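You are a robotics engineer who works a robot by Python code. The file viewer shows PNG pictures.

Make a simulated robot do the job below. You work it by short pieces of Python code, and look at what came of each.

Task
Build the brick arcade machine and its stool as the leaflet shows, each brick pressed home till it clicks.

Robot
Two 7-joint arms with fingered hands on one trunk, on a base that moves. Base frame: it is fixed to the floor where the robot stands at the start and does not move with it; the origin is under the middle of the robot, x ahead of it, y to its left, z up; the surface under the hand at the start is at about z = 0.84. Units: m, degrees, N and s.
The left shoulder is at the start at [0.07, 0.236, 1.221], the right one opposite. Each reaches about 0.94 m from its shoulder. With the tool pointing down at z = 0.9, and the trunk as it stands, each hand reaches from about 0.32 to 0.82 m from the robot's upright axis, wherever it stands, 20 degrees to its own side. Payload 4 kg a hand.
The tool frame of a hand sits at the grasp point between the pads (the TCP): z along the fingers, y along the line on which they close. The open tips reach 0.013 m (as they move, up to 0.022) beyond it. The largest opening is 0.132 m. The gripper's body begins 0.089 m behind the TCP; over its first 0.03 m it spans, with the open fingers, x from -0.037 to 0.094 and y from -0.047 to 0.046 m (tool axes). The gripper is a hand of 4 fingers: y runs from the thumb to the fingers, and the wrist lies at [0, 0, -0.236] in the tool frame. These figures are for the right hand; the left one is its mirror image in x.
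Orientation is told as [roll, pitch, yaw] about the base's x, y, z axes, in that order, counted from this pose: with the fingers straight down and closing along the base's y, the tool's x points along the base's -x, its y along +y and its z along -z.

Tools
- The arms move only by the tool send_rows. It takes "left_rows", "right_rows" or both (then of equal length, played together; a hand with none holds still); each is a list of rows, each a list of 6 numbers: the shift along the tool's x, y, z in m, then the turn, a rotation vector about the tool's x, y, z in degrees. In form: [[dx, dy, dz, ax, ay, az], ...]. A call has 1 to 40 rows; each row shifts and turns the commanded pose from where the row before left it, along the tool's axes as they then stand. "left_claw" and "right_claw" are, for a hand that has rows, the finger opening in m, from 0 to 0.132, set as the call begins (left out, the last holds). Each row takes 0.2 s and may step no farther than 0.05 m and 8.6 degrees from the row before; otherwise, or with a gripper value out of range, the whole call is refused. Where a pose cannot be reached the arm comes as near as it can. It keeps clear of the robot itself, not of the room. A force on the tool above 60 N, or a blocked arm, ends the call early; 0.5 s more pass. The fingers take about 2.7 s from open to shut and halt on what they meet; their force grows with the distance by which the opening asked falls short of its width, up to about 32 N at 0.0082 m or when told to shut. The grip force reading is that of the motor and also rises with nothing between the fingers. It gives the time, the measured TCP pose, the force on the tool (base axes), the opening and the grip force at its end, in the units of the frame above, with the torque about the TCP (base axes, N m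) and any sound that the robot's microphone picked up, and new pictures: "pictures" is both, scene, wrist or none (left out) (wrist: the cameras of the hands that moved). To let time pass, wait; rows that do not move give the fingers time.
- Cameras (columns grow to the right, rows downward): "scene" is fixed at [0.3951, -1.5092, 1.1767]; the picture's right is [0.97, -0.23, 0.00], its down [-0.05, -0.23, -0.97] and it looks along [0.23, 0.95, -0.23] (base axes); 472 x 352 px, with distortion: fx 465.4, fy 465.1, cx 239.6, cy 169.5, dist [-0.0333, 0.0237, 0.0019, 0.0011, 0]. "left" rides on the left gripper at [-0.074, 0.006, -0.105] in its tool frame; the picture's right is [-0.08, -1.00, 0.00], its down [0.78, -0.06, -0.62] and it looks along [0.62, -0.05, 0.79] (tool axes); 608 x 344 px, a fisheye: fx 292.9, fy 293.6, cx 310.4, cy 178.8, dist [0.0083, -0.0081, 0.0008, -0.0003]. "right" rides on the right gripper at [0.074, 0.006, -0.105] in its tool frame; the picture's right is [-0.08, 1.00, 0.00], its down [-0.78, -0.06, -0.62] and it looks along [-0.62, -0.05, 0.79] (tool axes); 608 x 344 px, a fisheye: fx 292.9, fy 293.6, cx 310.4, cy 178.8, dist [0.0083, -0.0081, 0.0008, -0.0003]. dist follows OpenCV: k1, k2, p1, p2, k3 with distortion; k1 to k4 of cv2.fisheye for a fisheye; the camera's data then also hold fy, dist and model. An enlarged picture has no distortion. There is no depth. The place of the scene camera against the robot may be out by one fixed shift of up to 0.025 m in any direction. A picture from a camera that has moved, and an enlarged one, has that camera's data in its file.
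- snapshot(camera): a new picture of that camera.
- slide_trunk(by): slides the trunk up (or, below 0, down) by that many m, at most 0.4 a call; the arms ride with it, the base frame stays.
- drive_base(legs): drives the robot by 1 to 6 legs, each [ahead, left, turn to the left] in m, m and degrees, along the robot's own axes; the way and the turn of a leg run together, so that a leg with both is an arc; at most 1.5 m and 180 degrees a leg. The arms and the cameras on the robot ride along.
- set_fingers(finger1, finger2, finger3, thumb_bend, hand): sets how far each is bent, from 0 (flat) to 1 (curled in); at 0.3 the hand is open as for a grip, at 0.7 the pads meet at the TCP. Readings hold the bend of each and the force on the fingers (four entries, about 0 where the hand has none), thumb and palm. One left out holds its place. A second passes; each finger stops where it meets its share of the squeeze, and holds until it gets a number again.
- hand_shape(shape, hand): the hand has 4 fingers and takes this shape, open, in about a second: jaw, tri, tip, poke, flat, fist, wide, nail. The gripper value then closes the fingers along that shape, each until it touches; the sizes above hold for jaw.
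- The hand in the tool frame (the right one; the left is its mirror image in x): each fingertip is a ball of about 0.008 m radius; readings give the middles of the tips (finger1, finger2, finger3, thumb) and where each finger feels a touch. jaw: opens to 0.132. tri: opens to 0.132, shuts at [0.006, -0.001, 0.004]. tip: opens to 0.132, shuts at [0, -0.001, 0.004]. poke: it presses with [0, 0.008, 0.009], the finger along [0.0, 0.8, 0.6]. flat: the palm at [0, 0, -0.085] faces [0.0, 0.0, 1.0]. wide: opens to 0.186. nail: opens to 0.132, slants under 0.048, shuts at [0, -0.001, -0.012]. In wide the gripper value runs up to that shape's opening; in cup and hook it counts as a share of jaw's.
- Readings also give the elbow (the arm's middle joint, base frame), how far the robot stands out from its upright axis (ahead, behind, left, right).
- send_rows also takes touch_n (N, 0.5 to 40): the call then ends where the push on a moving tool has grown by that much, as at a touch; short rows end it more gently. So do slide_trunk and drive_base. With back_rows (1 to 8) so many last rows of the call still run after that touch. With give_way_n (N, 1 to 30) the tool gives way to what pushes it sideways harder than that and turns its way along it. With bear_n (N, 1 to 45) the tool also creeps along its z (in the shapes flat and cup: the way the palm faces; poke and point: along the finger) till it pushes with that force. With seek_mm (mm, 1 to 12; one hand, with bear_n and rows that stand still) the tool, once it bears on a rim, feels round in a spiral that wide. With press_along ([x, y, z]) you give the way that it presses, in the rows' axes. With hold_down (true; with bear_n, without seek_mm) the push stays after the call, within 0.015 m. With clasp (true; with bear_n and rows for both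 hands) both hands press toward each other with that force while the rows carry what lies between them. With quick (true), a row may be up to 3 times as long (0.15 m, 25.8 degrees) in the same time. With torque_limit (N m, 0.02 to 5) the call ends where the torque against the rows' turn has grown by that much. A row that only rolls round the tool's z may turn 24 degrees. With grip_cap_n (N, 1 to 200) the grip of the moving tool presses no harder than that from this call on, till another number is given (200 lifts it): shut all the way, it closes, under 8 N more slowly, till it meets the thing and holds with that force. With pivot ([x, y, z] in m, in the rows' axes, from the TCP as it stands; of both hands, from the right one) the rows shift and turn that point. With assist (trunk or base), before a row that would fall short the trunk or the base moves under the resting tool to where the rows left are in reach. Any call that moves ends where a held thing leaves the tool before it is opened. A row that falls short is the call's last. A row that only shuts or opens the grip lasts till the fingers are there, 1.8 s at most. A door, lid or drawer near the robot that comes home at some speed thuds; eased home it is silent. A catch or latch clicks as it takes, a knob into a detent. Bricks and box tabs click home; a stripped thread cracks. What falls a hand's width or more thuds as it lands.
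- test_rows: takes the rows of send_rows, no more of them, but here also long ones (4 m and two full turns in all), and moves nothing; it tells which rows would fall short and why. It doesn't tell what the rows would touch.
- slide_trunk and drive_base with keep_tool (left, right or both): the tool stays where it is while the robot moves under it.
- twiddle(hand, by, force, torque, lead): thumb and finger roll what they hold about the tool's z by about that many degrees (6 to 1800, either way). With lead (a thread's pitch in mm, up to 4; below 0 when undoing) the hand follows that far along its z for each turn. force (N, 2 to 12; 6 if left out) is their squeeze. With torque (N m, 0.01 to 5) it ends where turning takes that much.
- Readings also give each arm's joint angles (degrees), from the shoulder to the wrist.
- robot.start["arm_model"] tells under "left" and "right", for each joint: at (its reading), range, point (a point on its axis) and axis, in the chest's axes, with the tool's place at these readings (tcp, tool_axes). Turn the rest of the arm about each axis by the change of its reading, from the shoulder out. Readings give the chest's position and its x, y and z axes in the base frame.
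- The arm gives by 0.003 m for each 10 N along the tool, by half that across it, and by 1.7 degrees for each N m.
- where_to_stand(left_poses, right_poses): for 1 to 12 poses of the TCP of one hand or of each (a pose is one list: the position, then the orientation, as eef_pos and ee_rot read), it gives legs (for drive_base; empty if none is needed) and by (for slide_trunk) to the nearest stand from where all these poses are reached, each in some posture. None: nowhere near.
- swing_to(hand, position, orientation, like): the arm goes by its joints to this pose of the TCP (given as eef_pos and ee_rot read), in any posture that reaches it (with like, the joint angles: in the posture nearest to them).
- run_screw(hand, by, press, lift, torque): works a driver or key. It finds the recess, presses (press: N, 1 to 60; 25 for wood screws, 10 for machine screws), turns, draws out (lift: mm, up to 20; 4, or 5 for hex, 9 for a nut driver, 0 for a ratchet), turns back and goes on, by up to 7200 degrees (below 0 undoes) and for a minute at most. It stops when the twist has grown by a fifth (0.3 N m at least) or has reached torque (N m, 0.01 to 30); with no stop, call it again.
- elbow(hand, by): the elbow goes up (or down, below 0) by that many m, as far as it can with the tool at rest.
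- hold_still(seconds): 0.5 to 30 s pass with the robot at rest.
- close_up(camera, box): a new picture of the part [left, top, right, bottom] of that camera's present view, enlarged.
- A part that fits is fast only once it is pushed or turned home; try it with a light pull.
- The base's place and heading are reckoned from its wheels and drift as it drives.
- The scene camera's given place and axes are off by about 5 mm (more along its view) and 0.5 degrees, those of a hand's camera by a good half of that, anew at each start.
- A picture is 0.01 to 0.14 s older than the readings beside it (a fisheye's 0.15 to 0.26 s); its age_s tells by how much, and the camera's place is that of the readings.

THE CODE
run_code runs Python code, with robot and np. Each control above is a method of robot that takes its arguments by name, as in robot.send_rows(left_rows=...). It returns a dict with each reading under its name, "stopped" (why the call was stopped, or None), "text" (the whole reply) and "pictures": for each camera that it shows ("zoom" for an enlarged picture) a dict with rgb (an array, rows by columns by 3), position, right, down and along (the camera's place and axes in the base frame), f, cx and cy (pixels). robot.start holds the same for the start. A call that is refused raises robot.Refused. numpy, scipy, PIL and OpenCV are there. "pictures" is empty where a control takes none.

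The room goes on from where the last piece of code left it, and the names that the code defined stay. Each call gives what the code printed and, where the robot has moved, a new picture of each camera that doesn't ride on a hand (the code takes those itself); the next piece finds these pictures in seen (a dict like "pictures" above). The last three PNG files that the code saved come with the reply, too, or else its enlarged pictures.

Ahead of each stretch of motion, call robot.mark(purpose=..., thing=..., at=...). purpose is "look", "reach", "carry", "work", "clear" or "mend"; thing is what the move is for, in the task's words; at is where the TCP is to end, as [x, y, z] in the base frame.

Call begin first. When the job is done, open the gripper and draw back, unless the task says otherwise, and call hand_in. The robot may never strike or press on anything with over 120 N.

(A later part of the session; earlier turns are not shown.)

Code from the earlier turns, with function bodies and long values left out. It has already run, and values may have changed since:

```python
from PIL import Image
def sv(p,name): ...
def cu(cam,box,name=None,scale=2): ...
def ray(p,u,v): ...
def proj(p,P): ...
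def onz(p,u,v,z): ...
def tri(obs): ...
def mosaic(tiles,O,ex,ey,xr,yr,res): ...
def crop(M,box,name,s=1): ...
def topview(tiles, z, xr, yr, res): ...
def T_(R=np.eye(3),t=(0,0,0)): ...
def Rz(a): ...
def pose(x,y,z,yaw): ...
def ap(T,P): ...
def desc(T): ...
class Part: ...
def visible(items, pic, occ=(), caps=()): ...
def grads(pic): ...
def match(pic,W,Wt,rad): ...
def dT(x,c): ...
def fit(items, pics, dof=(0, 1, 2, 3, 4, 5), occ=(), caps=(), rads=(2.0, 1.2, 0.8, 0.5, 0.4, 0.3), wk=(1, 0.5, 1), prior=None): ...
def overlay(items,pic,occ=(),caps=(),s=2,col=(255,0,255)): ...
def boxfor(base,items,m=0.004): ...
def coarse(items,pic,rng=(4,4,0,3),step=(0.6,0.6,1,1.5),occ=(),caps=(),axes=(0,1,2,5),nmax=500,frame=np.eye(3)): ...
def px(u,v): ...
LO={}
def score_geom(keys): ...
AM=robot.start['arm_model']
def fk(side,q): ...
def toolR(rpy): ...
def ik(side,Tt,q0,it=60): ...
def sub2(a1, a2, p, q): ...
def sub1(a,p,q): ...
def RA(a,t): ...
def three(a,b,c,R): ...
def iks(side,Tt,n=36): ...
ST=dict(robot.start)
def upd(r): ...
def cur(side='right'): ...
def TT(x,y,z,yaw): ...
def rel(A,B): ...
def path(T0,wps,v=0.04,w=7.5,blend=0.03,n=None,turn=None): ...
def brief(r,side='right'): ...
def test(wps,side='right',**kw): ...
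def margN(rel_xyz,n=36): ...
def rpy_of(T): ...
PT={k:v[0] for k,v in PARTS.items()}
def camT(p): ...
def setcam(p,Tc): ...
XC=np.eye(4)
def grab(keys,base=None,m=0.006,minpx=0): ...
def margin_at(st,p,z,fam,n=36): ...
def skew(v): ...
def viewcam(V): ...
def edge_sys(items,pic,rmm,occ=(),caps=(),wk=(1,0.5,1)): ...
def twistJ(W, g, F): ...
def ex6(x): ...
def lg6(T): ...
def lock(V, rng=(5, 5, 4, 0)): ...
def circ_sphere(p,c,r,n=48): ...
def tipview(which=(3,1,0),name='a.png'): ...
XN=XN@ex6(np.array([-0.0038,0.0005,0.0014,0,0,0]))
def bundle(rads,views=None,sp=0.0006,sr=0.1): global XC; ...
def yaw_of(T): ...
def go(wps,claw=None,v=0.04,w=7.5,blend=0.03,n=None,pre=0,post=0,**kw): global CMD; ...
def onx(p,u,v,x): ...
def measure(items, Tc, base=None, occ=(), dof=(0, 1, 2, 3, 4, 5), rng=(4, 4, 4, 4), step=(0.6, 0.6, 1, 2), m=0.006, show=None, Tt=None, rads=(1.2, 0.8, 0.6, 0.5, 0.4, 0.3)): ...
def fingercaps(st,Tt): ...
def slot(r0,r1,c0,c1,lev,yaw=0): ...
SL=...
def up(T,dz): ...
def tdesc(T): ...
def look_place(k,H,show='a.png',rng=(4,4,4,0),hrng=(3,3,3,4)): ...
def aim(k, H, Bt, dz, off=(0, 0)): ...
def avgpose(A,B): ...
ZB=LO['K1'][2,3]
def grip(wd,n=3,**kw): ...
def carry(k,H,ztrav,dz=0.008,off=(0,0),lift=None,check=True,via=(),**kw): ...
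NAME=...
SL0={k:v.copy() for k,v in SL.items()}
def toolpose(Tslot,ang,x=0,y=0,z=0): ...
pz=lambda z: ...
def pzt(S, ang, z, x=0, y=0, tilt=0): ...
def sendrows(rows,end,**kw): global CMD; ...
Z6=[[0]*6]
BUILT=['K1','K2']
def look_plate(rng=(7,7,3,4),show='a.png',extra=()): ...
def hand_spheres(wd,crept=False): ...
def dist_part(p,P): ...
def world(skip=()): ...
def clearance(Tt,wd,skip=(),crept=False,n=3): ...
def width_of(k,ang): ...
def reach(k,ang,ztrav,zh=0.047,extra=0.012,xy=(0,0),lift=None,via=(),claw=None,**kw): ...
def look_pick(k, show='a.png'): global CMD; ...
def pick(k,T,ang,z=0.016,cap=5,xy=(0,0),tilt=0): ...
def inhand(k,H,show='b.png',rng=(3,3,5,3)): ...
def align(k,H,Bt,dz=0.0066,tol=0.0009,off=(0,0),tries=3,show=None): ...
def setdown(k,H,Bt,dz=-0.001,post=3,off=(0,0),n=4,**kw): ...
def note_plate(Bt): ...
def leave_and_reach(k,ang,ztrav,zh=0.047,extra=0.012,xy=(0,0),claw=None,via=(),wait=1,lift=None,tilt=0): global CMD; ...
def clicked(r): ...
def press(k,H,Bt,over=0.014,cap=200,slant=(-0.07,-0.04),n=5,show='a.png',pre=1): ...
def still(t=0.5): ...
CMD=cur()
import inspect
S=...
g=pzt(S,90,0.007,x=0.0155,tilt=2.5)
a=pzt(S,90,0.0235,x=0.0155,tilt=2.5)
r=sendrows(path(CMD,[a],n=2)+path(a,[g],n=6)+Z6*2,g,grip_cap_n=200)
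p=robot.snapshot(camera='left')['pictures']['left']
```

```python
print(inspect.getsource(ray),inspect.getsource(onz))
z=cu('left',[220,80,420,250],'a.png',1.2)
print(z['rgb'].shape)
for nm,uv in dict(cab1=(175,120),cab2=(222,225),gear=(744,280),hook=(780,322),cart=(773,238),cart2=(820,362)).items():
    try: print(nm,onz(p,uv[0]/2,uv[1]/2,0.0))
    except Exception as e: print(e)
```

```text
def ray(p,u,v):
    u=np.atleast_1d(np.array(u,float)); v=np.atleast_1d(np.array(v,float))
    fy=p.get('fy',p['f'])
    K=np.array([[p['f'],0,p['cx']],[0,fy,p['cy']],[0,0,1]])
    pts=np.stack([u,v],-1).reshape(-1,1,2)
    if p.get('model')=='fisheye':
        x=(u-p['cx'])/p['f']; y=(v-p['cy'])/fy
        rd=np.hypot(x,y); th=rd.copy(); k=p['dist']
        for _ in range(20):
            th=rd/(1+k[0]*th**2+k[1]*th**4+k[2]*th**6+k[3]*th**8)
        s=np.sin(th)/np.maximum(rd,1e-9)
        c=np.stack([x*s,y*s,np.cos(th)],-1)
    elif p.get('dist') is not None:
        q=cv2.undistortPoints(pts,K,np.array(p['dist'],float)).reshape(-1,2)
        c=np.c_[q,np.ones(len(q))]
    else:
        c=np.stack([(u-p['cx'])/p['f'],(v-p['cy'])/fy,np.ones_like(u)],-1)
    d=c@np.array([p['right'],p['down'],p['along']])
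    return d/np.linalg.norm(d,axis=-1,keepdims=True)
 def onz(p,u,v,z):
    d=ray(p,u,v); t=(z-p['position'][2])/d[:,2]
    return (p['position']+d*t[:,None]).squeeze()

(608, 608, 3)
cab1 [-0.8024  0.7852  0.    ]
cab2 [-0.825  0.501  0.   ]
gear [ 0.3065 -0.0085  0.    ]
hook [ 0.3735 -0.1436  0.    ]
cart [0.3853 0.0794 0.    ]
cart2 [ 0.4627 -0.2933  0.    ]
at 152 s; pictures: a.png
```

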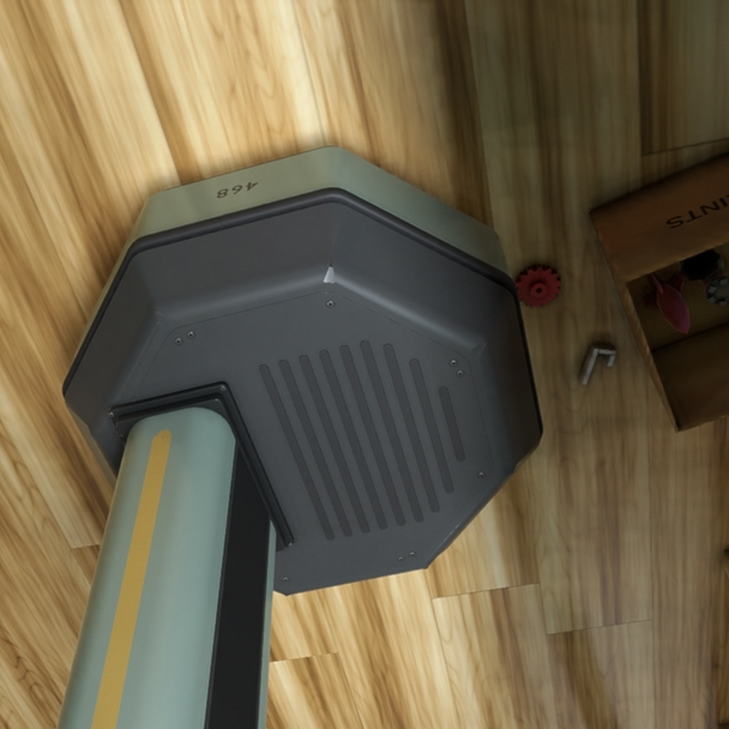

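```python
print(ST['right_joint angles'],np.array(AM['right']['range']))
plan={'P3':0,'BS':0,'P4':0,'B1':0,'KP':0,'PS':0,'OR':0,'G1':0,'G2':0,'TW':0,'TR':0}
poses=[]
for k,a in plan.items():
    for zz in(0.014,0.05): poses.append((k+'pick%d'%(zz*1000),toolpose(LO[k],a,z=zz)))
    poses.append((k+'place',toolpose(LO['BP']@SL0[k],a,z=0.03)))
poses+= [('BS180pick',toolpose(LO['BS'],180,z=0.015)),('BS180place',toolpose(LO['BP']@SL0['BS'],180,z=0.015))]
for k,y in(('RR',45),('RW',-45),('RW',45),('RR',0)):
    poses.append((k+'pick%d'%y,TT(*LO[k][:2,3],ZB+0.04,y)));poses.append((k+'place%d'%y,TT(*(LO['BP']@SL0[k])[:2,3],ZB+0.08,y)))
def fam(T,st):
    C=pose(st[0],st[1],1.221+st[3],st[2]);o=[s for s in iks('right',np.linalg.inv(C)@T,n=24) if s[1][0]>20 and s[1][2]<-40]
    return (round(o[0][0]),np.round(o[0][1]).astype(int).tolist()) if o else (-99,None)
print(fam(cur(),(0,0,0,0.12)))
import time;t0=time.time()
sts=[(0,-0.12,35,0.12),(0,-0.14,30,0.12),(0,-0.16,30,0.12)]
for nm,T in poses:
    print(nm,[fam(T,s)[0] for s in sts],fam(T,sts[0])[1])
print(time.time()-t0)
```

```text
[86.8, 17.0, -109.4, 61.4, -68.8, 4.9, -43.1] [[ -66.  170.]
 [ -23.  147.]
 [-147.  147.]
 [   2.  144.]
 [ -84.   84.]
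 [-115.  115.]
 [-172.  172.]]
(19, [89, 15, -116, 61, -65, 10, -41])
P3pick14 [25, 23, 22] [84, 51, -119, 55, -59, 15, 45]
P3pick50 [21, 23, 22] [92, 53, -126, 61, -60, 17, 49]
P3place [21, 20, 20] [101, 56, -126, 90, -63, 6, 69]
BSpick14 [22, 18, -99] [82, 31, -119, 44, -62, 18, -104]
BSpick50 [22, 18, 16] [89, 34, -124, 51, -62, 20, -100]
BSplace [16, 22, 22] [104, 57, -131, 98, -61, 4, 74]
P4pick14 [25, 26, 27] [72, 81, -106, 61, -59, 13, 88]
P4pick50 [15, 15, 16] [27, 85, -48, 66, -69, 4, 84]
P4place [18, 19, 19] [105, 56, -129, 92, -64, 8, 70]
B1pick14 [24, 24, 23] [86, 44, -123, 58, -58, 15, 132]
B1pick50 [19, 22, 22] [93, 45, -128, 64, -58, 17, 135]
B1place [15, 21, 21] [108, 57, -132, 98, -62, 6, 74]
KPpick14 [20, 20, 20] [57, 80, -83, 72, -64, 2, 28]
KPpick50 [18, 18, 19] [82, 83, -107, 77, -66, 4, 31]
KPplace [13, 20, 19] [111, 57, -134, 98, -63, 8, 73]
PSpick14 [22, 21, 24] [71, 61, -111, 28, -62, 27, 10]
PSpick50 [22, 20, 17] [85, 65, -125, 39, -60, 28, 16]
PSplace [15, 18, 18] [111, 56, -132, 94, -65, 10, 71]
ORpick14 [42, 32, 33] [43, 104, -93, 102, -40, 1, 13]
ORpick50 [38, 30, 31] [36, 109, -84, 106, -42, 3, 15]
ORplace [10, 18, 20] [115, 57, -137, 102, -63, 8, 76]
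G1pick14 [26, 25, 25] [85, 61, -121, 61, -58, 14, 38]
G1pick50 [17, 20, 20] [96, 62, -130, 66, -58, 16, 40]
G1place [17, 20, 21] [81, 65, -107, 110, -67, -12, 79]
G2pick14 [24, 22, 20] [61, 111, -112, 120, -42, -13, 31]
G2pick50 [19, 17, 15] [54, 115, -102, 125, -44, -11, 33]
G2place [16, 18, 20] [87, 66, -111, 112, -68, -10, 80]
TWpick14 [-99, 18, 18] None
TWpick50 [17, 16, 16] [102, 96, -126, 108, -67, -8, 36]
TWplace [8, 17, 18] [119, 57, -139, 103, -63, 10, 77]
TRpick14 [27, 17, 13] [52, 103, -98, 117, -46, -11, 81]
TRpick50 [23, 22, 21] [43, 107, -86, 121, -48, -9, 83]
TRplace [15, 16, 18] [92, 66, -114, 114, -69, -8, 82]
BS180pick [22, 18, -99] [83, 32, -119, 44, -62, 18, 76]
BS180place [19, 22, 22] [101, 57, -128, 97, -60, 3, -106]
RRpick45 [11, 10, 8] [35, 107, -88, 133, -39, -20, 7]
RRplace45 [14, 20, 22] [106, 54, -133, 105, -59, 2, 38]
RWpick-45 [31, 15, 4] [43, 100, -80, 109, -53, -4, 88]
RWplace-45 [13, 17, 18] [92, 69, -112, 108, -71, -5, 118]
RWpick45 [31, 15, 4] [43, 101, -80, 109, -53, -4, -2]
RWplace45 [13, 17, 18] [92, 69, -112, 108, -71, -5, 28]
RRpick0 [11, 10, 8] [35, 107, -88, 133, -39, -20, 52]
RRplace0 [14, 20, 22] [106, 54, -133, 105, -59, 2, 83]
11.408476829528809
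at 152 s; pictures: none, as the robot has not moved
```

```python
a=pzt(S,90,0.036,x=0.0155,tilt=2.5)
w=TT(0.665,-0.205,0.955,0)
print(robot.test_rows(right_rows=path(CMD,[a,w]))['text'])
robot.mark(purpose='clear',thing='yellow plate',at=a[:3,3].tolist())
r=sendrows(path(CMD,[a],n=4),a,right_claw=0.018)
if not r['stopped'] and max(r['right_finger forces'])<0.6:
    robot.mark(purpose='reach',thing=NAME['P3'],at=toolpose(LO['P3'],0,z=0.016)[:3,3].tolist())
    m=up(a,0.02)
    r=go([m,w],claw=0.076,post=2)
    Bt=look_plate();BPA=LO['BP'].copy()
```

```text
every row is in reach
right fingertips at the last pose, as now bent (base frame): [[0.641, -0.105, 0.968], [0.663, -0.194, 0.952], [0.687, -0.106, 0.968], [0.663, -0.224, 0.953]]
t 153.0 stop None | [0.6408, -0.15, 0.9291] [-2.4, 0.2, 89.5] F [0.6, 0.2, -0.3] M [-0.01, 0.02, 0.01] w 0.0196 g 0.0
   > right joints allow a turn about the tool's z of: [220.0, -150.0]
  mean None ff [0.0, 0.0, 0.0, 0.0, 0.0, 0.0] [0.0001, 0.019, 0.0055] [0.0002, -0.0201, 0.0038]
t 156.4 stop None | [0.6621, -0.2096, 0.9546] [-0.1, -0.3, -0.4] F [0.3, 0.1, -0.7] M [0.01, 0.02, -0.02] w 0.0755 g 0.0
   > right joints allow a turn about the tool's z of: [140.0, -230.0]
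 plate xyz(mm) [ 608.8  -165.26  845.36] rpy [ 0.    0.18 -0.03] {'n': 2297, 'inl': 0.84, 'med': 0.068}
at 156 s; pictures: scene, a.png
```

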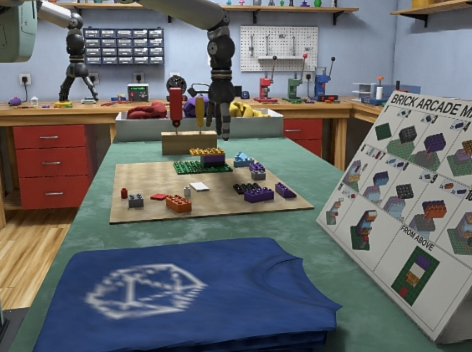

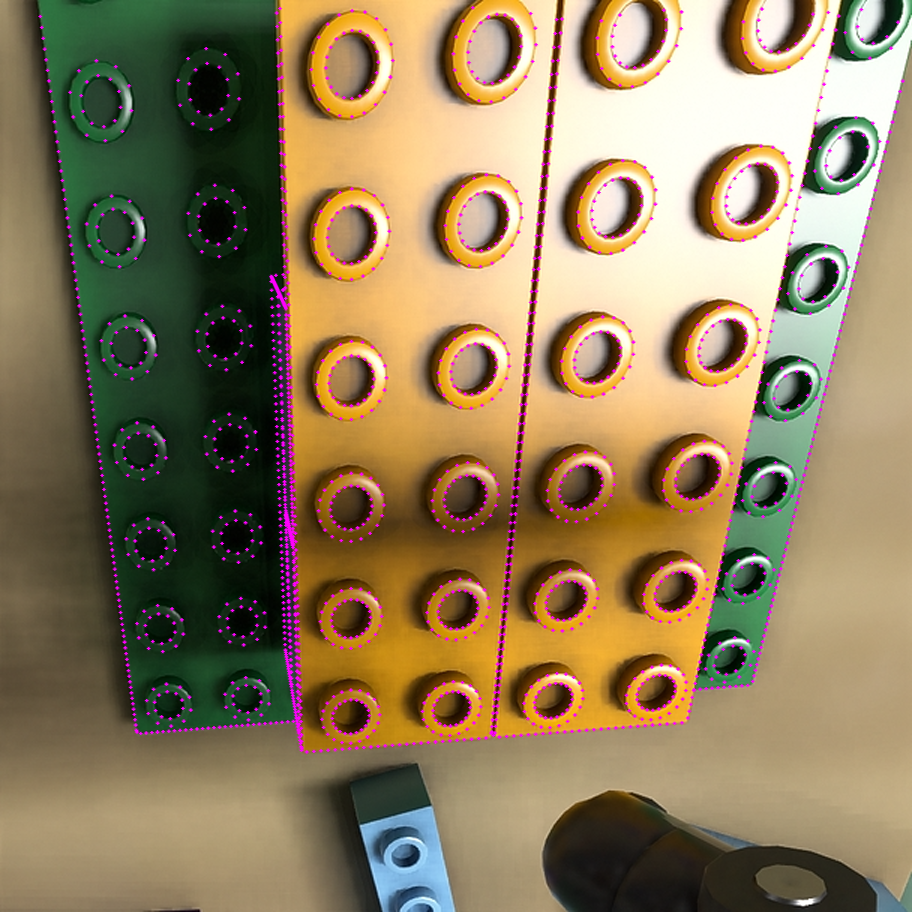

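```python
r=upd(robot.drive_base(legs=[[-0.0367,-0.1368,30]],keep_tool='right'))
print(r['text'])
CMD=cur()
pp=robot.snapshot(camera='left')['pictures']['left'];Image.fromarray(pp['rgb']).resize((1216,688),Image.LANCZOS).save('b.png')
Bt=look_plate(rng=(12,12,3,4))
```

```text
time: 161.5
left_eef_pos: [-0.1456, 0.4943, 0.9998]
left_ee_rot: [0.0, 0.0, 100.5]
left_ft_force: [0.0, 0.1, 0.0]
left_torque: [0.0, 0.02, 0.02]
left_gripper_width: 0.1318
left_grip_force: 0.0
left_shape: jaw
left_bend: [0.3, 0.3, 0.3, 0.3]
left_finger forces: [0.0, 0.1, 0.1, 0.1, 0.0, 0.1]
left_fingertips: [[-0.0235, 0.0742, 0.0053], [0.0, 0.0744, 0.0049], [0.0234, 0.0735, 0.0059], [-0.0002, -0.0763, 0.004]]
left_joint angles: [60.6, 120.3, -82.4, 114.3, -67.5, 5.7, -114.1]
left_elbow: [-0.3331, 0.3043, 1.421]
right_eef_pos: [0.6625, -0.2018, 0.9569]
right_ee_rot: [-0.1, -0.2, 0.2]
right_ft_force: [0.1, 0.0, 0.7]
right_torque: [-0.01, 0.02, 0.01]
right_gripper_width: 0.0755
right_grip_force: 0.0
right_shape: tip
right_bend: [0.01, 0.47, 0.02, 0.48]
right_finger forces: [0.0, 0.1, 0.0, 0.0, 0.0, 0.0]
right_fingertips: [[0.0233, 0.1028, -0.0115], [0.0001, 0.0456, 0.0051], [-0.0228, 0.1022, -0.0122], [0.0002, -0.0462, 0.0038]]
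right_joint angles: [92.8, 56.0, -107.4, 88.7, -74.9, 1.6, 63.2]
right_elbow: [0.5066, -0.429, 1.3417]
trunk travel left (down, up): [-0.822, 0.118]
robot x, y, heading: [0.0003, -0.1428, 30.8]
stands out: [0.624, 0.288, 0.719, 0.582]
chest position: [0.0013, -0.1381, 1.3425]
chest axes: [[0.86, 0.5103, -0.0022], [-0.5103, 0.86, -0.0008], [0.0015, 0.0018, 1.0]]
 plate xyz(mm) [ 611.19 -163.41  847.25] rpy [0.   0.11 0.41] {'n': 2353, 'inl': 0.81, 'med': 0.072}
at 162 s; pictures: scene, b.png, a.png
```

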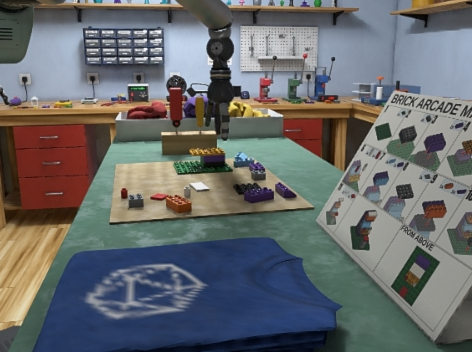

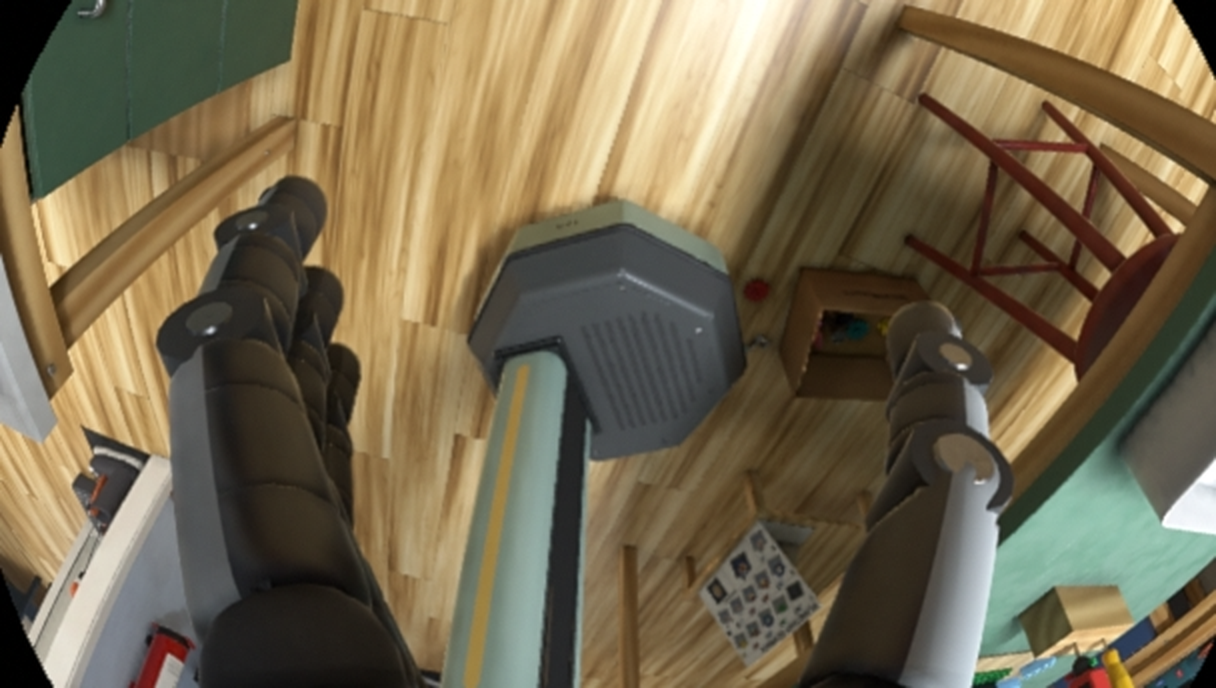

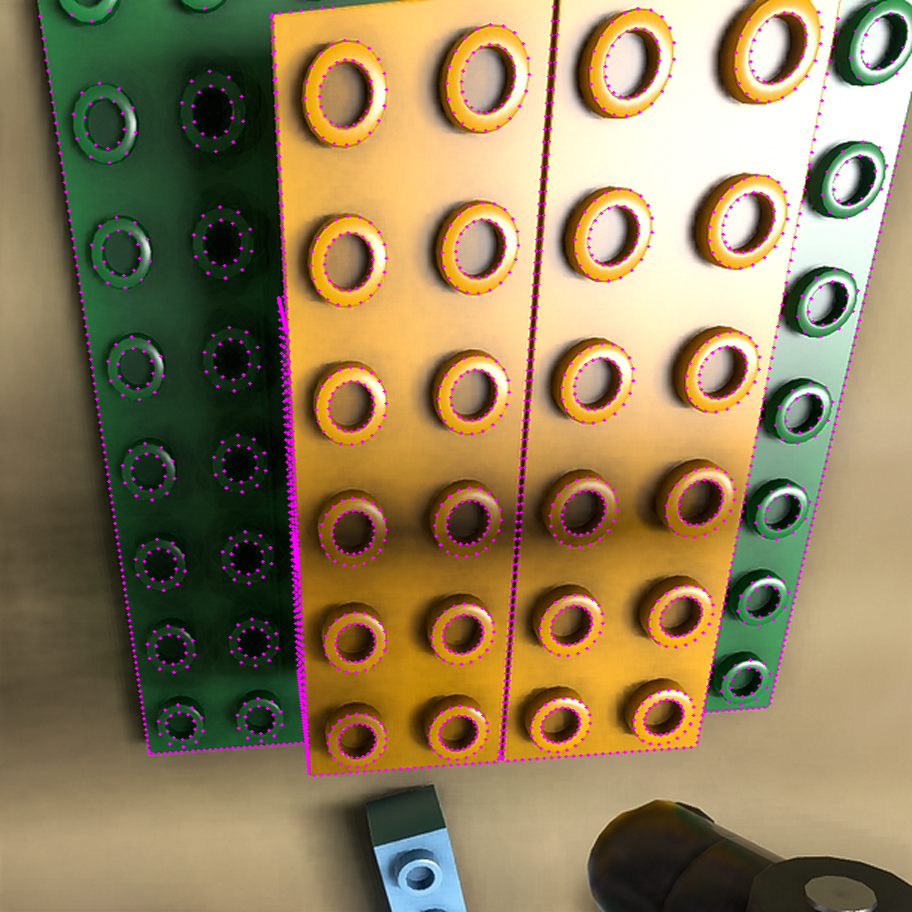

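```python
D=LO['BP']@np.linalg.inv(pose(0.6100,-0.1657,ZB,0.0))
for k in LO:
    if k!='BP' and k not in BUILT: LO[k]=D@LO[k]
for k in ['P3','BS']:
    for ang in(0,180):
        for x in(-0.004,0,0.004):
            for tilt in (0,-5):
                T=pzt(LO[k],ang,0.016,x,0,tilt)
                print(k,ang,x,tilt,clearance(T,0.076,skip=(k,),n=2),clearance(T,0.056,skip=(k,),crept=True,n=2))
for k in LO:
    if k not in BUILT: print(k,desc(LO[k]))
```

```text
P3 0 -0.004 0 [(-2.8, 'G1', 'thumb'), (5.9, 'B1', 'spare')] [(-8.7, 'B1', 'crept'), (4.9, 'G1', 'thumb')]
P3 0 -0.004 -5 [(-6.0, 'G1', 'thumb'), (11.0, 'B1', 'spare')] [(-8.0, 'B1', 'crept'), (1.3, 'G1', 'thumb')]
P3 0 0 0 [(-3.0, 'G1', 'thumb'), (6.0, 'B1', 'spare')] [(-8.3, 'B1', 'crept'), (4.7, 'G1', 'thumb')]
P3 0 0 -5 [(-6.2, 'G1', 'thumb'), (10.5, 'B1', 'spare')] [(-7.3, 'B1', 'crept'), (1.1, 'G1', 'thumb')]
P3 0 0.004 0 [(-2.0, 'G1', 'thumb'), (5.2, 'B1', 'spare')] [(-8.3, 'B1', 'crept'), (5.2, 'G1', 'thumb')]
P3 0 0.004 -5 [(-4.8, 'G1', 'thumb'), (9.1, 'B1', 'spare')] [(-7.3, 'B1', 'crept'), (1.7, 'G1', 'thumb')]
P3 180 -0.004 0 [(-3.2, 'G1', 'finger'), (17.5, 'B1', 'thumb')] [(-8.3, 'G1', 'crept'), (24.1, 'B1', 'thumb')]
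P3 180 -0.004 -5 [(0.5, 'G1', 'finger'), (13.7, 'B1', 'thumb')] [(-7.3, 'G1', 'crept'), (20.1, 'B1', 'thumb')]
P3 180 0 0 [(-3.4, 'G1', 'finger'), (18.4, 'B1', 'thumb')] [(-8.7, 'G1', 'crept'), (25.0, 'B1', 'thumb')]
P3 180 0 -5 [(0.3, 'G1', 'finger'), (14.7, 'B1', 'thumb')] [(-8.0, 'G1', 'crept'), (21.0, 'B1', 'thumb')]
P3 180 0.004 0 [(-2.1, 'G1', 'finger'), (19.4, 'B1', 'thumb')] [(-8.7, 'G1', 'crept'), (26.0, 'B1', 'thumb')]
P3 180 0.004 -5 [(1.2, 'G1', 'finger'), (15.6, 'B1', 'thumb')] [(-8.0, 'G1', 'crept'), (21.9, 'B1', 'thumb')]
BS 0 -0.004 0 [(8.4, 'B1', 'spare'), (9.9, 'BP', 'spare')] [(-8.3, 'B1', 'crept'), (4.6, 'BP', 'crept')]
BS 0 -0.004 -5 [(11.3, 'P2', 'spare'), (12.5, 'Y2', 'spare')] [(-7.3, 'B1', 'crept'), (9.3, 'BP', 'crept')]
BS 0 0 0 [(6.6, 'P2', 'spare'), (6.7, 'K1', 'spare')] [(-8.3, 'B1', 'crept'), (1.7, 'BP', 'crept')]
BS 0 0 -5 [(7.6, 'P2', 'spare'), (8.8, 'Y2', 'spare')] [(-7.3, 'B1', 'crept'), (6.7, 'BP', 'crept')]
BS 0 0.004 0 [(2.9, 'P2', 'spare'), (3.1, 'K1', 'spare')] [(-8.3, 'B1', 'crept'), (-0.6, 'BP', 'crept')]
BS 0 0.004 -5 [(3.9, 'P2', 'spare'), (5.2, 'Y1', 'spare')] [(-7.3, 'B1', 'crept'), (3.9, 'P2', 'spare')]
BS 180 -0.004 0 [(12.5, 'B1', 'thumb'), (35.2, 'BP', 'thumb')] [(18.4, 'B1', 'thumb'), (38.7, 'BP', 'thumb')]
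BS 180 -0.004 -5 [(9.4, 'B1', 'thumb'), (33.7, 'BP', 'thumb')] [(15.0, 'B1', 'thumb'), (37.1, 'BP', 'thumb')]
BS 180 0 0 [(14.7, 'B1', 'thumb'), (31.6, 'BP', 'thumb')] [(20.6, 'B1', 'thumb'), (35.1, 'BP', 'thumb')]
BS 180 0 -5 [(11.6, 'B1', 'thumb'), (30.2, 'BP', 'thumb')] [(17.2, 'B1', 'thumb'), (33.6, 'BP', 'thumb')]
BS 180 0.004 0 [(17.0, 'B1', 'thumb'), (28.0, 'BP', 'thumb')] [(22.7, 'B1', 'thumb'), (31.6, 'BP', 'thumb')]
BS 180 0.004 -5 [(13.7, 'B1', 'thumb'), (26.6, 'BP', 'thumb')] [(19.4, 'B1', 'thumb'), (30.0, 'BP', 'thumb')]
P3 xyz(mm) [ 756.95 -248.05  846.32] rpy [ 0.    0.   -1.16]
P4 xyz(mm) [ 693.21 -503.74  846.32] rpy [  0.     0.   -68.59]
BS xyz(mm) [749.35 -86.08 846.32] rpy [  0.     0.   157.83]
B1 xyz(mm) [ 738.32 -164.6   846.32] rpy [  0.     0.   -76.33]
RR xyz(mm) [ 387.26 -420.19  846.32] rpy [0.   0.   0.45]
RW xyz(mm) [ 534.19 -436.73  846.32] rpy [0.   0.   0.45]
KP xyz(mm) [ 687.19 -422.69  846.32] rpy [0.   0.   0.04]
OR xyz(mm) [ 504.09 -526.95  846.32] rpy [ 0.    0.   20.27]
PS xyz(mm) [ 766.67 -477.03  846.32] rpy [0.   0.   1.77]
G1 xyz(mm) [ 740.71 -321.16  846.32] rpy [0.   0.   2.73]
G2 xyz(mm) [ 414.19 -481.69  846.32] rpy [0.   0.   5.95]
TW xyz(mm) [ 571.09 -377.45  846.32] rpy [0.   0.   9.59]
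TR xyz(mm) [ 468.31 -442.07  846.32] rpy [  0.     0.   -36.58]
BP xyz(mm) [ 611.19 -163.41  846.32] rpy [0.   0.   0.41]
at 162 s; pictures: none, as the robot has not moved
```

```python
LO['P3'],LO['P4']=LO['P4'],LO['P3']
gone=[]
for k,angs,z in [('P3',(0,180),.016),('BS',(180,),.016),('RR',(0,45,90,135,180),.016),('RW',(-45,0,45,90,135,180),.016),('B1',(0,180,90,-90),.017),('P4',(0,180),.016),('KP',(0,90,180,-90),.013),('PS',(0,180),.016),('OR',(0,180),.016),('G1',(0,90,180,-90),.017),('G2',(0,90,180,-90),.016),('TW',(0,90,180,-90),.013),('TR',(0,90,180,-90),.013)]:
    gone.append(k)
    for ang in angs:
        T=pzt(LO[k],ang,z);w=width_of(k,ang)
        print(k,ang,round(yaw_of(LO[k])+ang),clearance(T,w+0.012,skip=gone,n=2),clearance(T,w-0.006,skip=gone,crept=True,n=2))
```

```text
P3 0 -69 [(0.3, 'PS', 'spare'), (29.1, 'KP', 'finger')] [(-8.7, 'PS', 'crept'), (29.2, 'KP', 'finger')]
P3 180 111 [(1.6, 'PS', 'thumb'), (28.0, 'KP', 'thumb')] [(8.1, 'PS', 'thumb'), (27.8, 'KP', 'thumb')]
BS 180 338 [(14.9, 'B1', 'thumb'), (31.7, 'BP', 'thumb')] [(20.2, 'B1', 'thumb'), (34.9, 'BP', 'thumb')]
RR 0 0 [(9.7, 'G2', 'thumb'), (49.7, 'TR', 'thumb')] [(15.5, 'G2', 'thumb'), (50.3, 'TR', 'thumb')]
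RR 45 45 [(14.5, 'G2', 'thumb'), (31.7, 'TR', 'thumb')] [(19.5, 'G2', 'thumb'), (37.1, 'TR', 'thumb')]
RR 90 90 [(32.2, 'TR', 'thumb'), (34.5, 'G2', 'thumb')] [(35.3, 'G2', 'thumb'), (37.6, 'TR', 'thumb')]
RR 135 135 [(31.4, 'G2', 'finger'), (49.7, 'TR', 'thumb')] [(30.8, 'G2', 'finger'), (50.9, 'TR', 'thumb')]
RR 180 180 [(4.7, 'G2', 'finger'), (51.0, 'TR', 'finger')] [(-6.8, 'G2', 'crept'), (51.2, 'TR', 'finger')]
RW -45 -45 [(5.0, 'TW', 'finger'), (22.2, 'TR', 'thumb')] [(-1.4, 'TW', 'crept'), (25.1, 'TR', 'thumb')]
RW 0 0 [(16.8, 'TW', 'spare'), (25.0, 'OR', 'thumb')] [(-1.4, 'TW', 'crept'), (29.3, 'OR', 'thumb')]
RW 45 45 [(25.2, 'TR', 'finger'), (33.8, 'TW', 'thumb')] [(16.4, 'TR', 'crept'), (30.0, 'TW', 'thumb')]
RW 90 90 [(2.1, 'G2', 'spare'), (9.3, 'TR', 'finger')] [(1.8, 'TR', 'crept'), (2.1, 'G2', 'spare')]
RW 135 135 [(3.1, 'OR', 'spare'), (5.4, 'TW', 'thumb')] [(-8.3, 'OR', 'crept'), (9.1, 'G2', 'spare')]
RW 180 180 [(-2.8, 'OR', 'spare'), (18.1, 'TW', 'thumb')] [(-8.7, 'OR', 'crept'), (20.0, 'TW', 'thumb')]
B1 0 -76 [(-3.0, 'BP', 'thumb'), (-2.6, 'Y2', 'thumb')] [(-0.4, 'Y2', 'thumb'), (1.9, 'P2', 'thumb')]
B1 180 104 [(-10.0, 'Y2', 'spare'), (-9.7, 'P2', 'spare')] [(-10.5, 'Y1', 'crept'), (-10.2, 'P2', 'crept')]
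B1 90 14 [(12.2, 'P4', 'thumb'), (27.9, 'BP', 'spare')] [(4.2, 'BP', 'crept'), (18.3, 'P4', 'thumb')]
B1 -90 -166 [(-1.3, 'P4', 'spare'), (29.5, 'G1', 'spare')] [(-1.8, 'P4', 'crept'), (29.5, 'G1', 'spare')]
P4 0 -1 [(-2.7, 'G1', 'thumb'), (41.9, 'BP', 'spare')] [(4.2, 'G1', 'thumb'), (37.1, 'BP', 'crept')]
P4 180 179 [(-3.2, 'G1', 'finger'), (40.3, 'KP', 'spare')] [(-8.7, 'G1', 'crept'), (40.3, 'KP', 'spare')]
KP 0 0 [(7.8, 'G1', 'spare'), (52.1, 'PS', 'thumb')] [(7.8, 'G1', 'spare'), (51.9, 'PS', 'thumb')]
KP 90 90 [(10.1, 'TW', 'spare'), (15.2, 'PS', 'thumb')] [(8.6, 'TW', 'crept'), (18.8, 'PS', 'thumb')]
KP 180 180 [(36.2, 'PS', 'spare'), (39.9, 'G1', 'thumb')] [(32.5, 'PS', 'crept'), (44.0, 'G1', 'thumb')]
KP -90 -90 [(1.4, 'PS', 'spare'), (39.6, 'TW', 'thumb')] [(-8.7, 'PS', 'crept'), (45.6, 'TW', 'thumb')]
PS 0 2 [(31.7, 'G1', 'spare'), (144.9, 'TW', 'spare')] [(31.7, 'G1', 'spare'), (141.6, 'TW', 'crept')]
PS 180 182 [(78.3, 'G1', 'thumb'), (163.9, 'TW', 'thumb')] [(82.2, 'G1', 'thumb'), (164.9, 'TW', 'thumb')]
OR 0 20 [(13.3, 'TR', 'spare'), (24.3, 'G2', 'spare')] [(1.4, 'TR', 'crept'), (18.6, 'G2', 'crept')]
OR 180 200 [(15.8, 'TR', 'thumb'), (45.5, 'G2', 'thumb')] [(23.2, 'TR', 'thumb'), (47.1, 'G2', 'thumb')]
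G1 0 3 [(22.6, 'BP', 'spare'), (37.7, 'P2', 'spare')] [(20.6, 'BP', 'crept'), (37.7, 'P2', 'spare')]
G1 90 93 [(53.0, 'TW', 'spare'), (71.3, 'BP', 'spare')] [(53.0, 'TW', 'spare'), (67.6, 'BP', 'crept')]
G1 180 183 [(65.6, 'BP', 'thumb'), (83.8, 'Y2', 'thumb')] [(70.5, 'BP', 'thumb'), (86.6, 'Y2', 'thumb')]
G1 -90 -87 [(87.9, 'BP', 'thumb'), (95.9, 'Y2', 'cam')] [(88.9, 'BP', 'thumb'), (95.9, 'Y2', 'cam')]
G2 0 6 [(28.2, 'TR', 'finger'), (120.7, 'TW', 'spare')] [(29.0, 'TR', 'finger'), (120.5, 'TW', 'crept')]
G2 90 96 [(18.1, 'TR', 'thumb'), (113.9, 'TW', 'thumb')] [(23.3, 'TR', 'thumb'), (116.9, 'TW', 'thumb')]
G2 180 186 [(26.8, 'TR', 'thumb'), (137.3, 'TW', 'cam')] [(28.1, 'TR', 'thumb'), (137.3, 'TW', 'cam')]
G2 -90 -84 [(17.1, 'TR', 'finger'), (55.9, 'TW', 'spare')] [(2.3, 'TR', 'crept'), (55.9, 'TW', 'spare')]
TW 0 10 [(41.1, 'BP', 'spare'), (72.4, 'Y2', 'spare')] [(41.1, 'BP', 'spare'), (72.4, 'Y2', 'spare')]
TW 90 100 [(11.8, 'TR', 'spare'), (133.3, 'BP', 'thumb')] [(11.8, 'TR', 'spare'), (134.4, 'BP', 'thumb')]
TW 180 190 [(77.9, 'TR', 'spare'), (89.6, 'BP', 'thumb')] [(66.3, 'TR', 'crept'), (94.5, 'BP', 'thumb')]
TW -90 -80 [(60.6, 'TR', 'thumb'), (104.5, 'BP', 'spare')] [(65.2, 'TR', 'thumb'), (104.5, 'BP', 'spare')]
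TR 0 -37 [(114.0, 'BP', 'spare'), (159.4, 'Y2', 'spare')] [(114.0, 'BP', 'spare'), (159.4, 'Y2', 'spare')]
TR 90 53 [(181.1, 'BP', 'spare'), (221.0, 'Y2', 'box')] [(178.7, 'BP', 'crept'), (221.0, 'Y2', 'box')]
TR 180 143 [(169.1, 'BP', 'thumb'), (205.2, 'Y2', 'thumb')] [(172.2, 'BP', 'thumb'), (208.6, 'Y2', 'thumb')]
TR -90 -127 [(178.5, 'BP', 'cam'), (194.0, 'Y2', 'cam')] [(178.5, 'BP', 'cam'), (194.0, 'Y2', 'cam')]
at 162 s; pictures: none, as the robot has not moved
```

```python
LO['P3']=LO['P3']@T_(Rz(180))
for wd in(0.074,0.071):
  for y in(0,0.0015):
    for tilt in(0,3):
        T=pzt(LO['P3'],0,0.0165,0,y,tilt)
        print(wd,y,tilt,clearance(T,wd,skip=('P3',),n=1),clearance(T,wd,n=1))
T=toolpose(LO['P3'],0,z=0.05)
print(robot.test_rows(right_rows=path(CMD,[up(T,0.03),T]))['text'])
for y in (-0.006,0,0.006): print(clearance(toolpose(LO['BP']@SL['P3'],0,z=0.013),0.058,skip=('P3',),crept=True))
```

```text
0.074 0 0 [(2.3, 'PS', 'thumb')] [(2.3, 'PS', 'thumb')]
0.074 0 3 [(4.1, 'PS', 'thumb')] [(4.1, 'PS', 'thumb')]
0.074 0.0015 0 [(3.7, 'PS', 'thumb')] [(3.7, 'PS', 'thumb')]
0.074 0.0015 3 [(5.5, 'PS', 'thumb')] [(3.2, 'P3', 'thumb')]
0.071 0 0 [(3.5, 'PS', 'thumb')] [(3.5, 'PS', 'thumb')]
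0.071 0 3 [(5.3, 'PS', 'thumb')] [(3.2, 'P3', 'thumb')]
0.071 0.0015 0 [(4.8, 'PS', 'thumb')] [(2.3, 'P3', 'thumb')]
0.071 0.0015 3 [(6.6, 'PS', 'thumb')] [(1.7, 'P3', 'thumb')]
every row is in reach
right fingertips at the last pose, as now bent (base frame): [[0.605, -0.562, 0.907], [0.649, -0.52, 0.89], [0.589, -0.519, 0.907], [0.736, -0.486, 0.891]]
[(1.6, 'Y1', 'finger'), (2.2, 'Y2', 'thumb'), (6.8, 'P2', 'finger')]
[(1.6, 'Y1', 'finger'), (2.2, 'Y2', 'thumb'), (6.8, 'P2', 'finger')]
[(1.6, 'Y1', 'finger'), (2.2, 'Y2', 'thumb'), (6.8, 'P2', 'finger')]
at 162 s; pictures: scene
```

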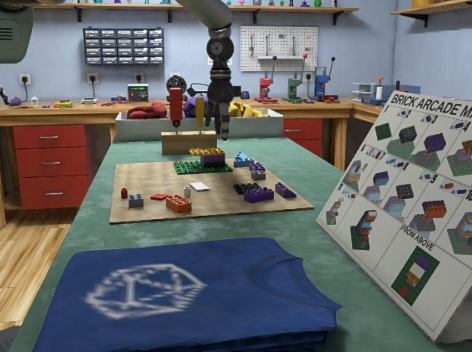

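```python
r=reach('P3',0,0.93,zh=0.05,claw=0.072)
Tp=look_pick('P3')
D,i,im=measure([(PT['PS'],LO['PS'])],CMD@XN@XC,dof=(0,1,2,5),rng=(5,5,3,3),step=(.6,.6,1,1.5),show='b.png',m=0.008);print(desc(D@LO['PS']),i)
```

```text
t 166.2 stop None | [0.6915, -0.5034, 0.894] [0.0, -0.1, 111.7] F [0.7, 0.0, -0.2] M [0.02, -0.01, 0.0] w 0.0716 g 0.1
   > right joints allow a turn about the tool's z of: [260.0, -90.0]
 part xyz(mm) [ 690.71 -505.21  846.31] rpy [  0.     0.   111.53] {'n': 560, 'inl': 0.89, 'med': 0.062} moved [-2.5 -1.5 -0. ]
xyz(mm) [ 764.17 -478.18  845.54] rpy [0.   0.   1.82] {'n': 349, 'inl': 0.67, 'med': 0.047}
at 166 s; pictures: scene, a.png, b.png
```

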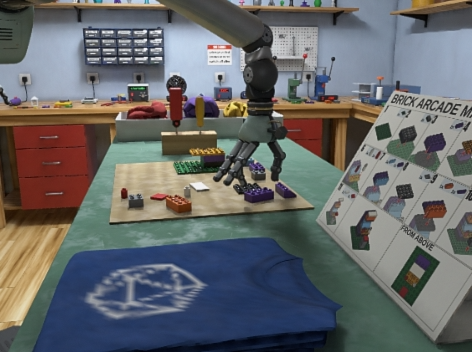

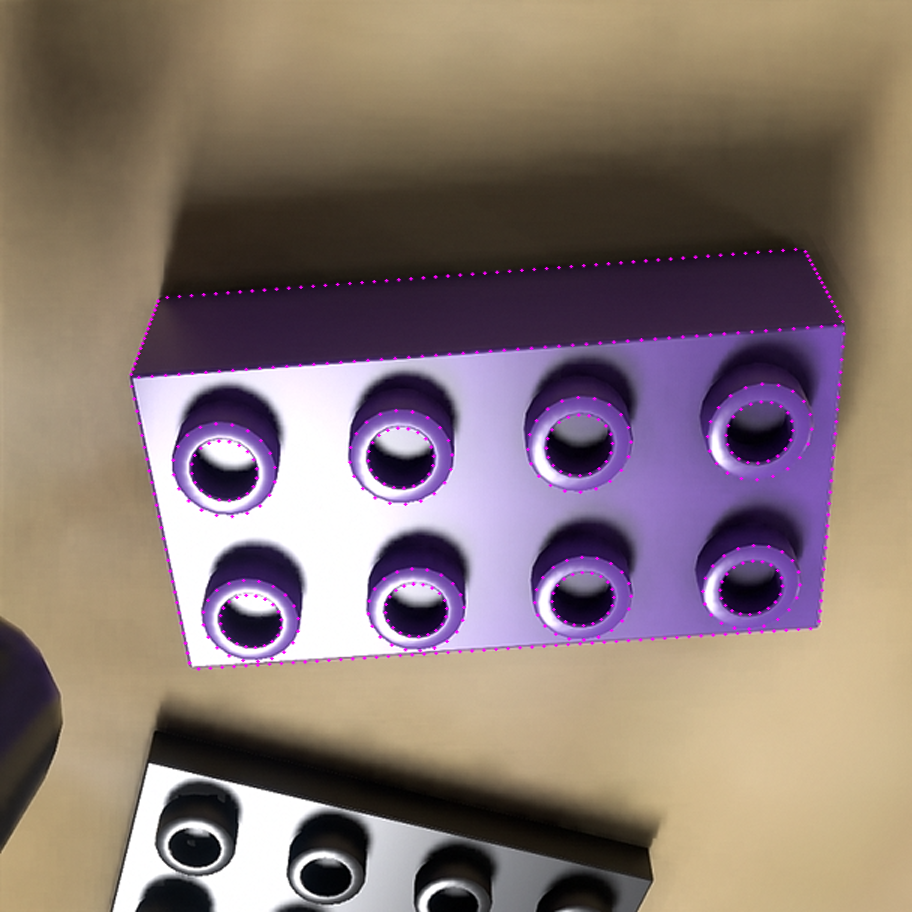

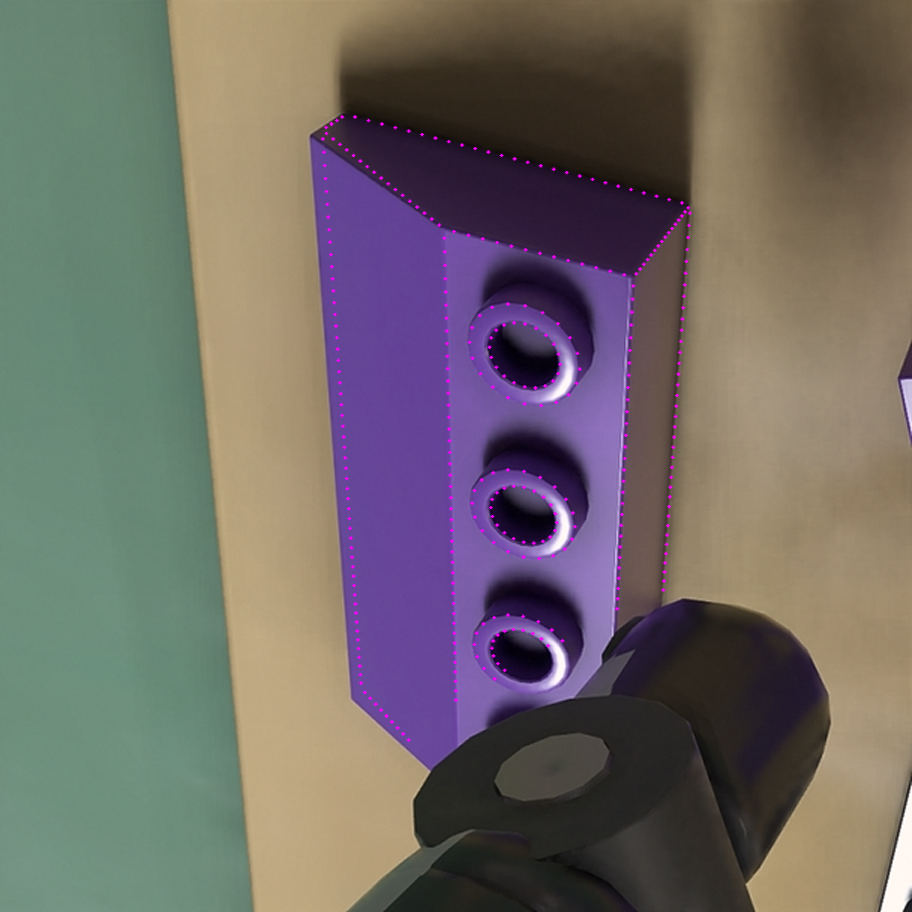

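```python
PSm=D@LO['PS'];LO['PS']=pose(PSm[0,3],PSm[1,3],ZB,yaw_of(PSm));zPS=setcam(cu('right',boxfor(setcam(robot.snapshot(camera='right')['pictures']['right'],CMD@XN@XC),[(PT['PS'],PSm)],0.008)),CMD@XN@XC)
LO['P3']=Tp
print(clearance(pzt(Tp,0,0.0165,0,0.0005,1.5),0.072,n=2))
H=pick('P3',Tp,0,z=0.0165,xy=(0,0.0005),tilt=1.5)
H=inhand('P3',H)
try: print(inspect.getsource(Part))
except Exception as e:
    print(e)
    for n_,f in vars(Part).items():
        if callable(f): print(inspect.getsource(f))
```

```text
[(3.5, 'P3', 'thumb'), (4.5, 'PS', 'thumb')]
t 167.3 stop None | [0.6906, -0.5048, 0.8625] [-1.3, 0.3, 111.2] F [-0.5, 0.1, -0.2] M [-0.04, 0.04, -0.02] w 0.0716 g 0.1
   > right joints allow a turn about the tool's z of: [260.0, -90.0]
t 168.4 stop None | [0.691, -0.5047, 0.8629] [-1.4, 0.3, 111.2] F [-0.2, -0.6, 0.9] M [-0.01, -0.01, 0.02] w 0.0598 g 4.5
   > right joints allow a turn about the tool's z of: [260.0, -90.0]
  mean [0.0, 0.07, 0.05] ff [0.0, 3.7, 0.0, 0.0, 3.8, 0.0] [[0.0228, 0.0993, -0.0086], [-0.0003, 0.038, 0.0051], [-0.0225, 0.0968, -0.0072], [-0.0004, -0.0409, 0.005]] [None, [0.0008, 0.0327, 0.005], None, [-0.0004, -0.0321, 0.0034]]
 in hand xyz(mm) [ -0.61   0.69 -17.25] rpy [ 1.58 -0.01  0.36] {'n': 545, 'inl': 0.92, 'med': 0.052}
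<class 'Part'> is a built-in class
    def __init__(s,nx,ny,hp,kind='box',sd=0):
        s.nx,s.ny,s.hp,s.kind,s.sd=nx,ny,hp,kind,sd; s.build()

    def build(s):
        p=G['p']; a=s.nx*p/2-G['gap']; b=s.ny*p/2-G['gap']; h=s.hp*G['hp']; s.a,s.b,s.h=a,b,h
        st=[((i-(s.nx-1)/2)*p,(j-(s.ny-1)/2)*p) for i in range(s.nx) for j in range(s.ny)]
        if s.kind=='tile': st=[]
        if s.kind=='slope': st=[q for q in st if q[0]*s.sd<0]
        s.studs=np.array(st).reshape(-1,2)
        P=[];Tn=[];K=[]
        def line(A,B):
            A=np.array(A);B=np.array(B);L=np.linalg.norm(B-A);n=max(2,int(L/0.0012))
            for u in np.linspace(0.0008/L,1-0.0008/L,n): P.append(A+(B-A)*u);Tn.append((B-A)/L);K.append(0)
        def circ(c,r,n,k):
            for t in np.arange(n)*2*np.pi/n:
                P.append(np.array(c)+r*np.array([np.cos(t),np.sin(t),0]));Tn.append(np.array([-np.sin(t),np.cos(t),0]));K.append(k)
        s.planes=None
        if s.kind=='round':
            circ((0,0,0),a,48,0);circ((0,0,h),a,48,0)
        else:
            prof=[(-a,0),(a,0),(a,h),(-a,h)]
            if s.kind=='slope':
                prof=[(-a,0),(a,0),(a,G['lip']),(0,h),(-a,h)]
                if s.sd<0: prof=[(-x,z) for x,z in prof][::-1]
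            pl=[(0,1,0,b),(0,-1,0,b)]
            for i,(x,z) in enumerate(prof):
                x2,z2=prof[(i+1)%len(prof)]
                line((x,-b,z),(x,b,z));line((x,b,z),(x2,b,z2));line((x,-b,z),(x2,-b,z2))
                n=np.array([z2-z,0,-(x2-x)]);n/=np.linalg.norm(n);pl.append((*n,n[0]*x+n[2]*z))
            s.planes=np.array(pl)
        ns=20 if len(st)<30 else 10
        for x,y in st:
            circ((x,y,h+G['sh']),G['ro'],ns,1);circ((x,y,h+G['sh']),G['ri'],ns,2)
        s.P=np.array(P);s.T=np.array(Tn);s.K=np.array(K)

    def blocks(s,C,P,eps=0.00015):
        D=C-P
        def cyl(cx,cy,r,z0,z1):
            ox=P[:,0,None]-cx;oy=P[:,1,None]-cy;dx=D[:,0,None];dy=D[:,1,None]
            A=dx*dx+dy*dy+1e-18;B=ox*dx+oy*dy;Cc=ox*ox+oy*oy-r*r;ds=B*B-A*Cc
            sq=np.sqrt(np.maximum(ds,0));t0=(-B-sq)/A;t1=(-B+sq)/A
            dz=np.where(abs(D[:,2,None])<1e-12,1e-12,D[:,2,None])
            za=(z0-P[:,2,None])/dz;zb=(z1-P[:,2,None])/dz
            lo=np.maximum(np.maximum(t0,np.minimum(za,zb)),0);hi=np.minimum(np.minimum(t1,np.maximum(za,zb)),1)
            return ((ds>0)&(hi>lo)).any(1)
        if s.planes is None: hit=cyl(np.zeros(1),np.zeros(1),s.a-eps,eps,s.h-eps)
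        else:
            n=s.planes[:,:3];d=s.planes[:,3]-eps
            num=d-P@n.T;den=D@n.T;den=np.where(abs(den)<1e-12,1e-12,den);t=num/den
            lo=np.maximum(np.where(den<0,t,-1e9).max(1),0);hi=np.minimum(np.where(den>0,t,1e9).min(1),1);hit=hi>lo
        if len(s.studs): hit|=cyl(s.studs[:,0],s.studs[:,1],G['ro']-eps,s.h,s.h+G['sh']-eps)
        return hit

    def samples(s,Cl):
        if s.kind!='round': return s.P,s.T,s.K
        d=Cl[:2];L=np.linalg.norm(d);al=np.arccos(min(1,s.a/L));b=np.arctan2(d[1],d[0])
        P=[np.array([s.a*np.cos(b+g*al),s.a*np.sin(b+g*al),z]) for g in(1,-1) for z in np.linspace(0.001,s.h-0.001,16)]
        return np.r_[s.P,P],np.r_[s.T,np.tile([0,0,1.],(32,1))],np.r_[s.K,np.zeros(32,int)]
at 169 s; pictures: scene, b.png
```

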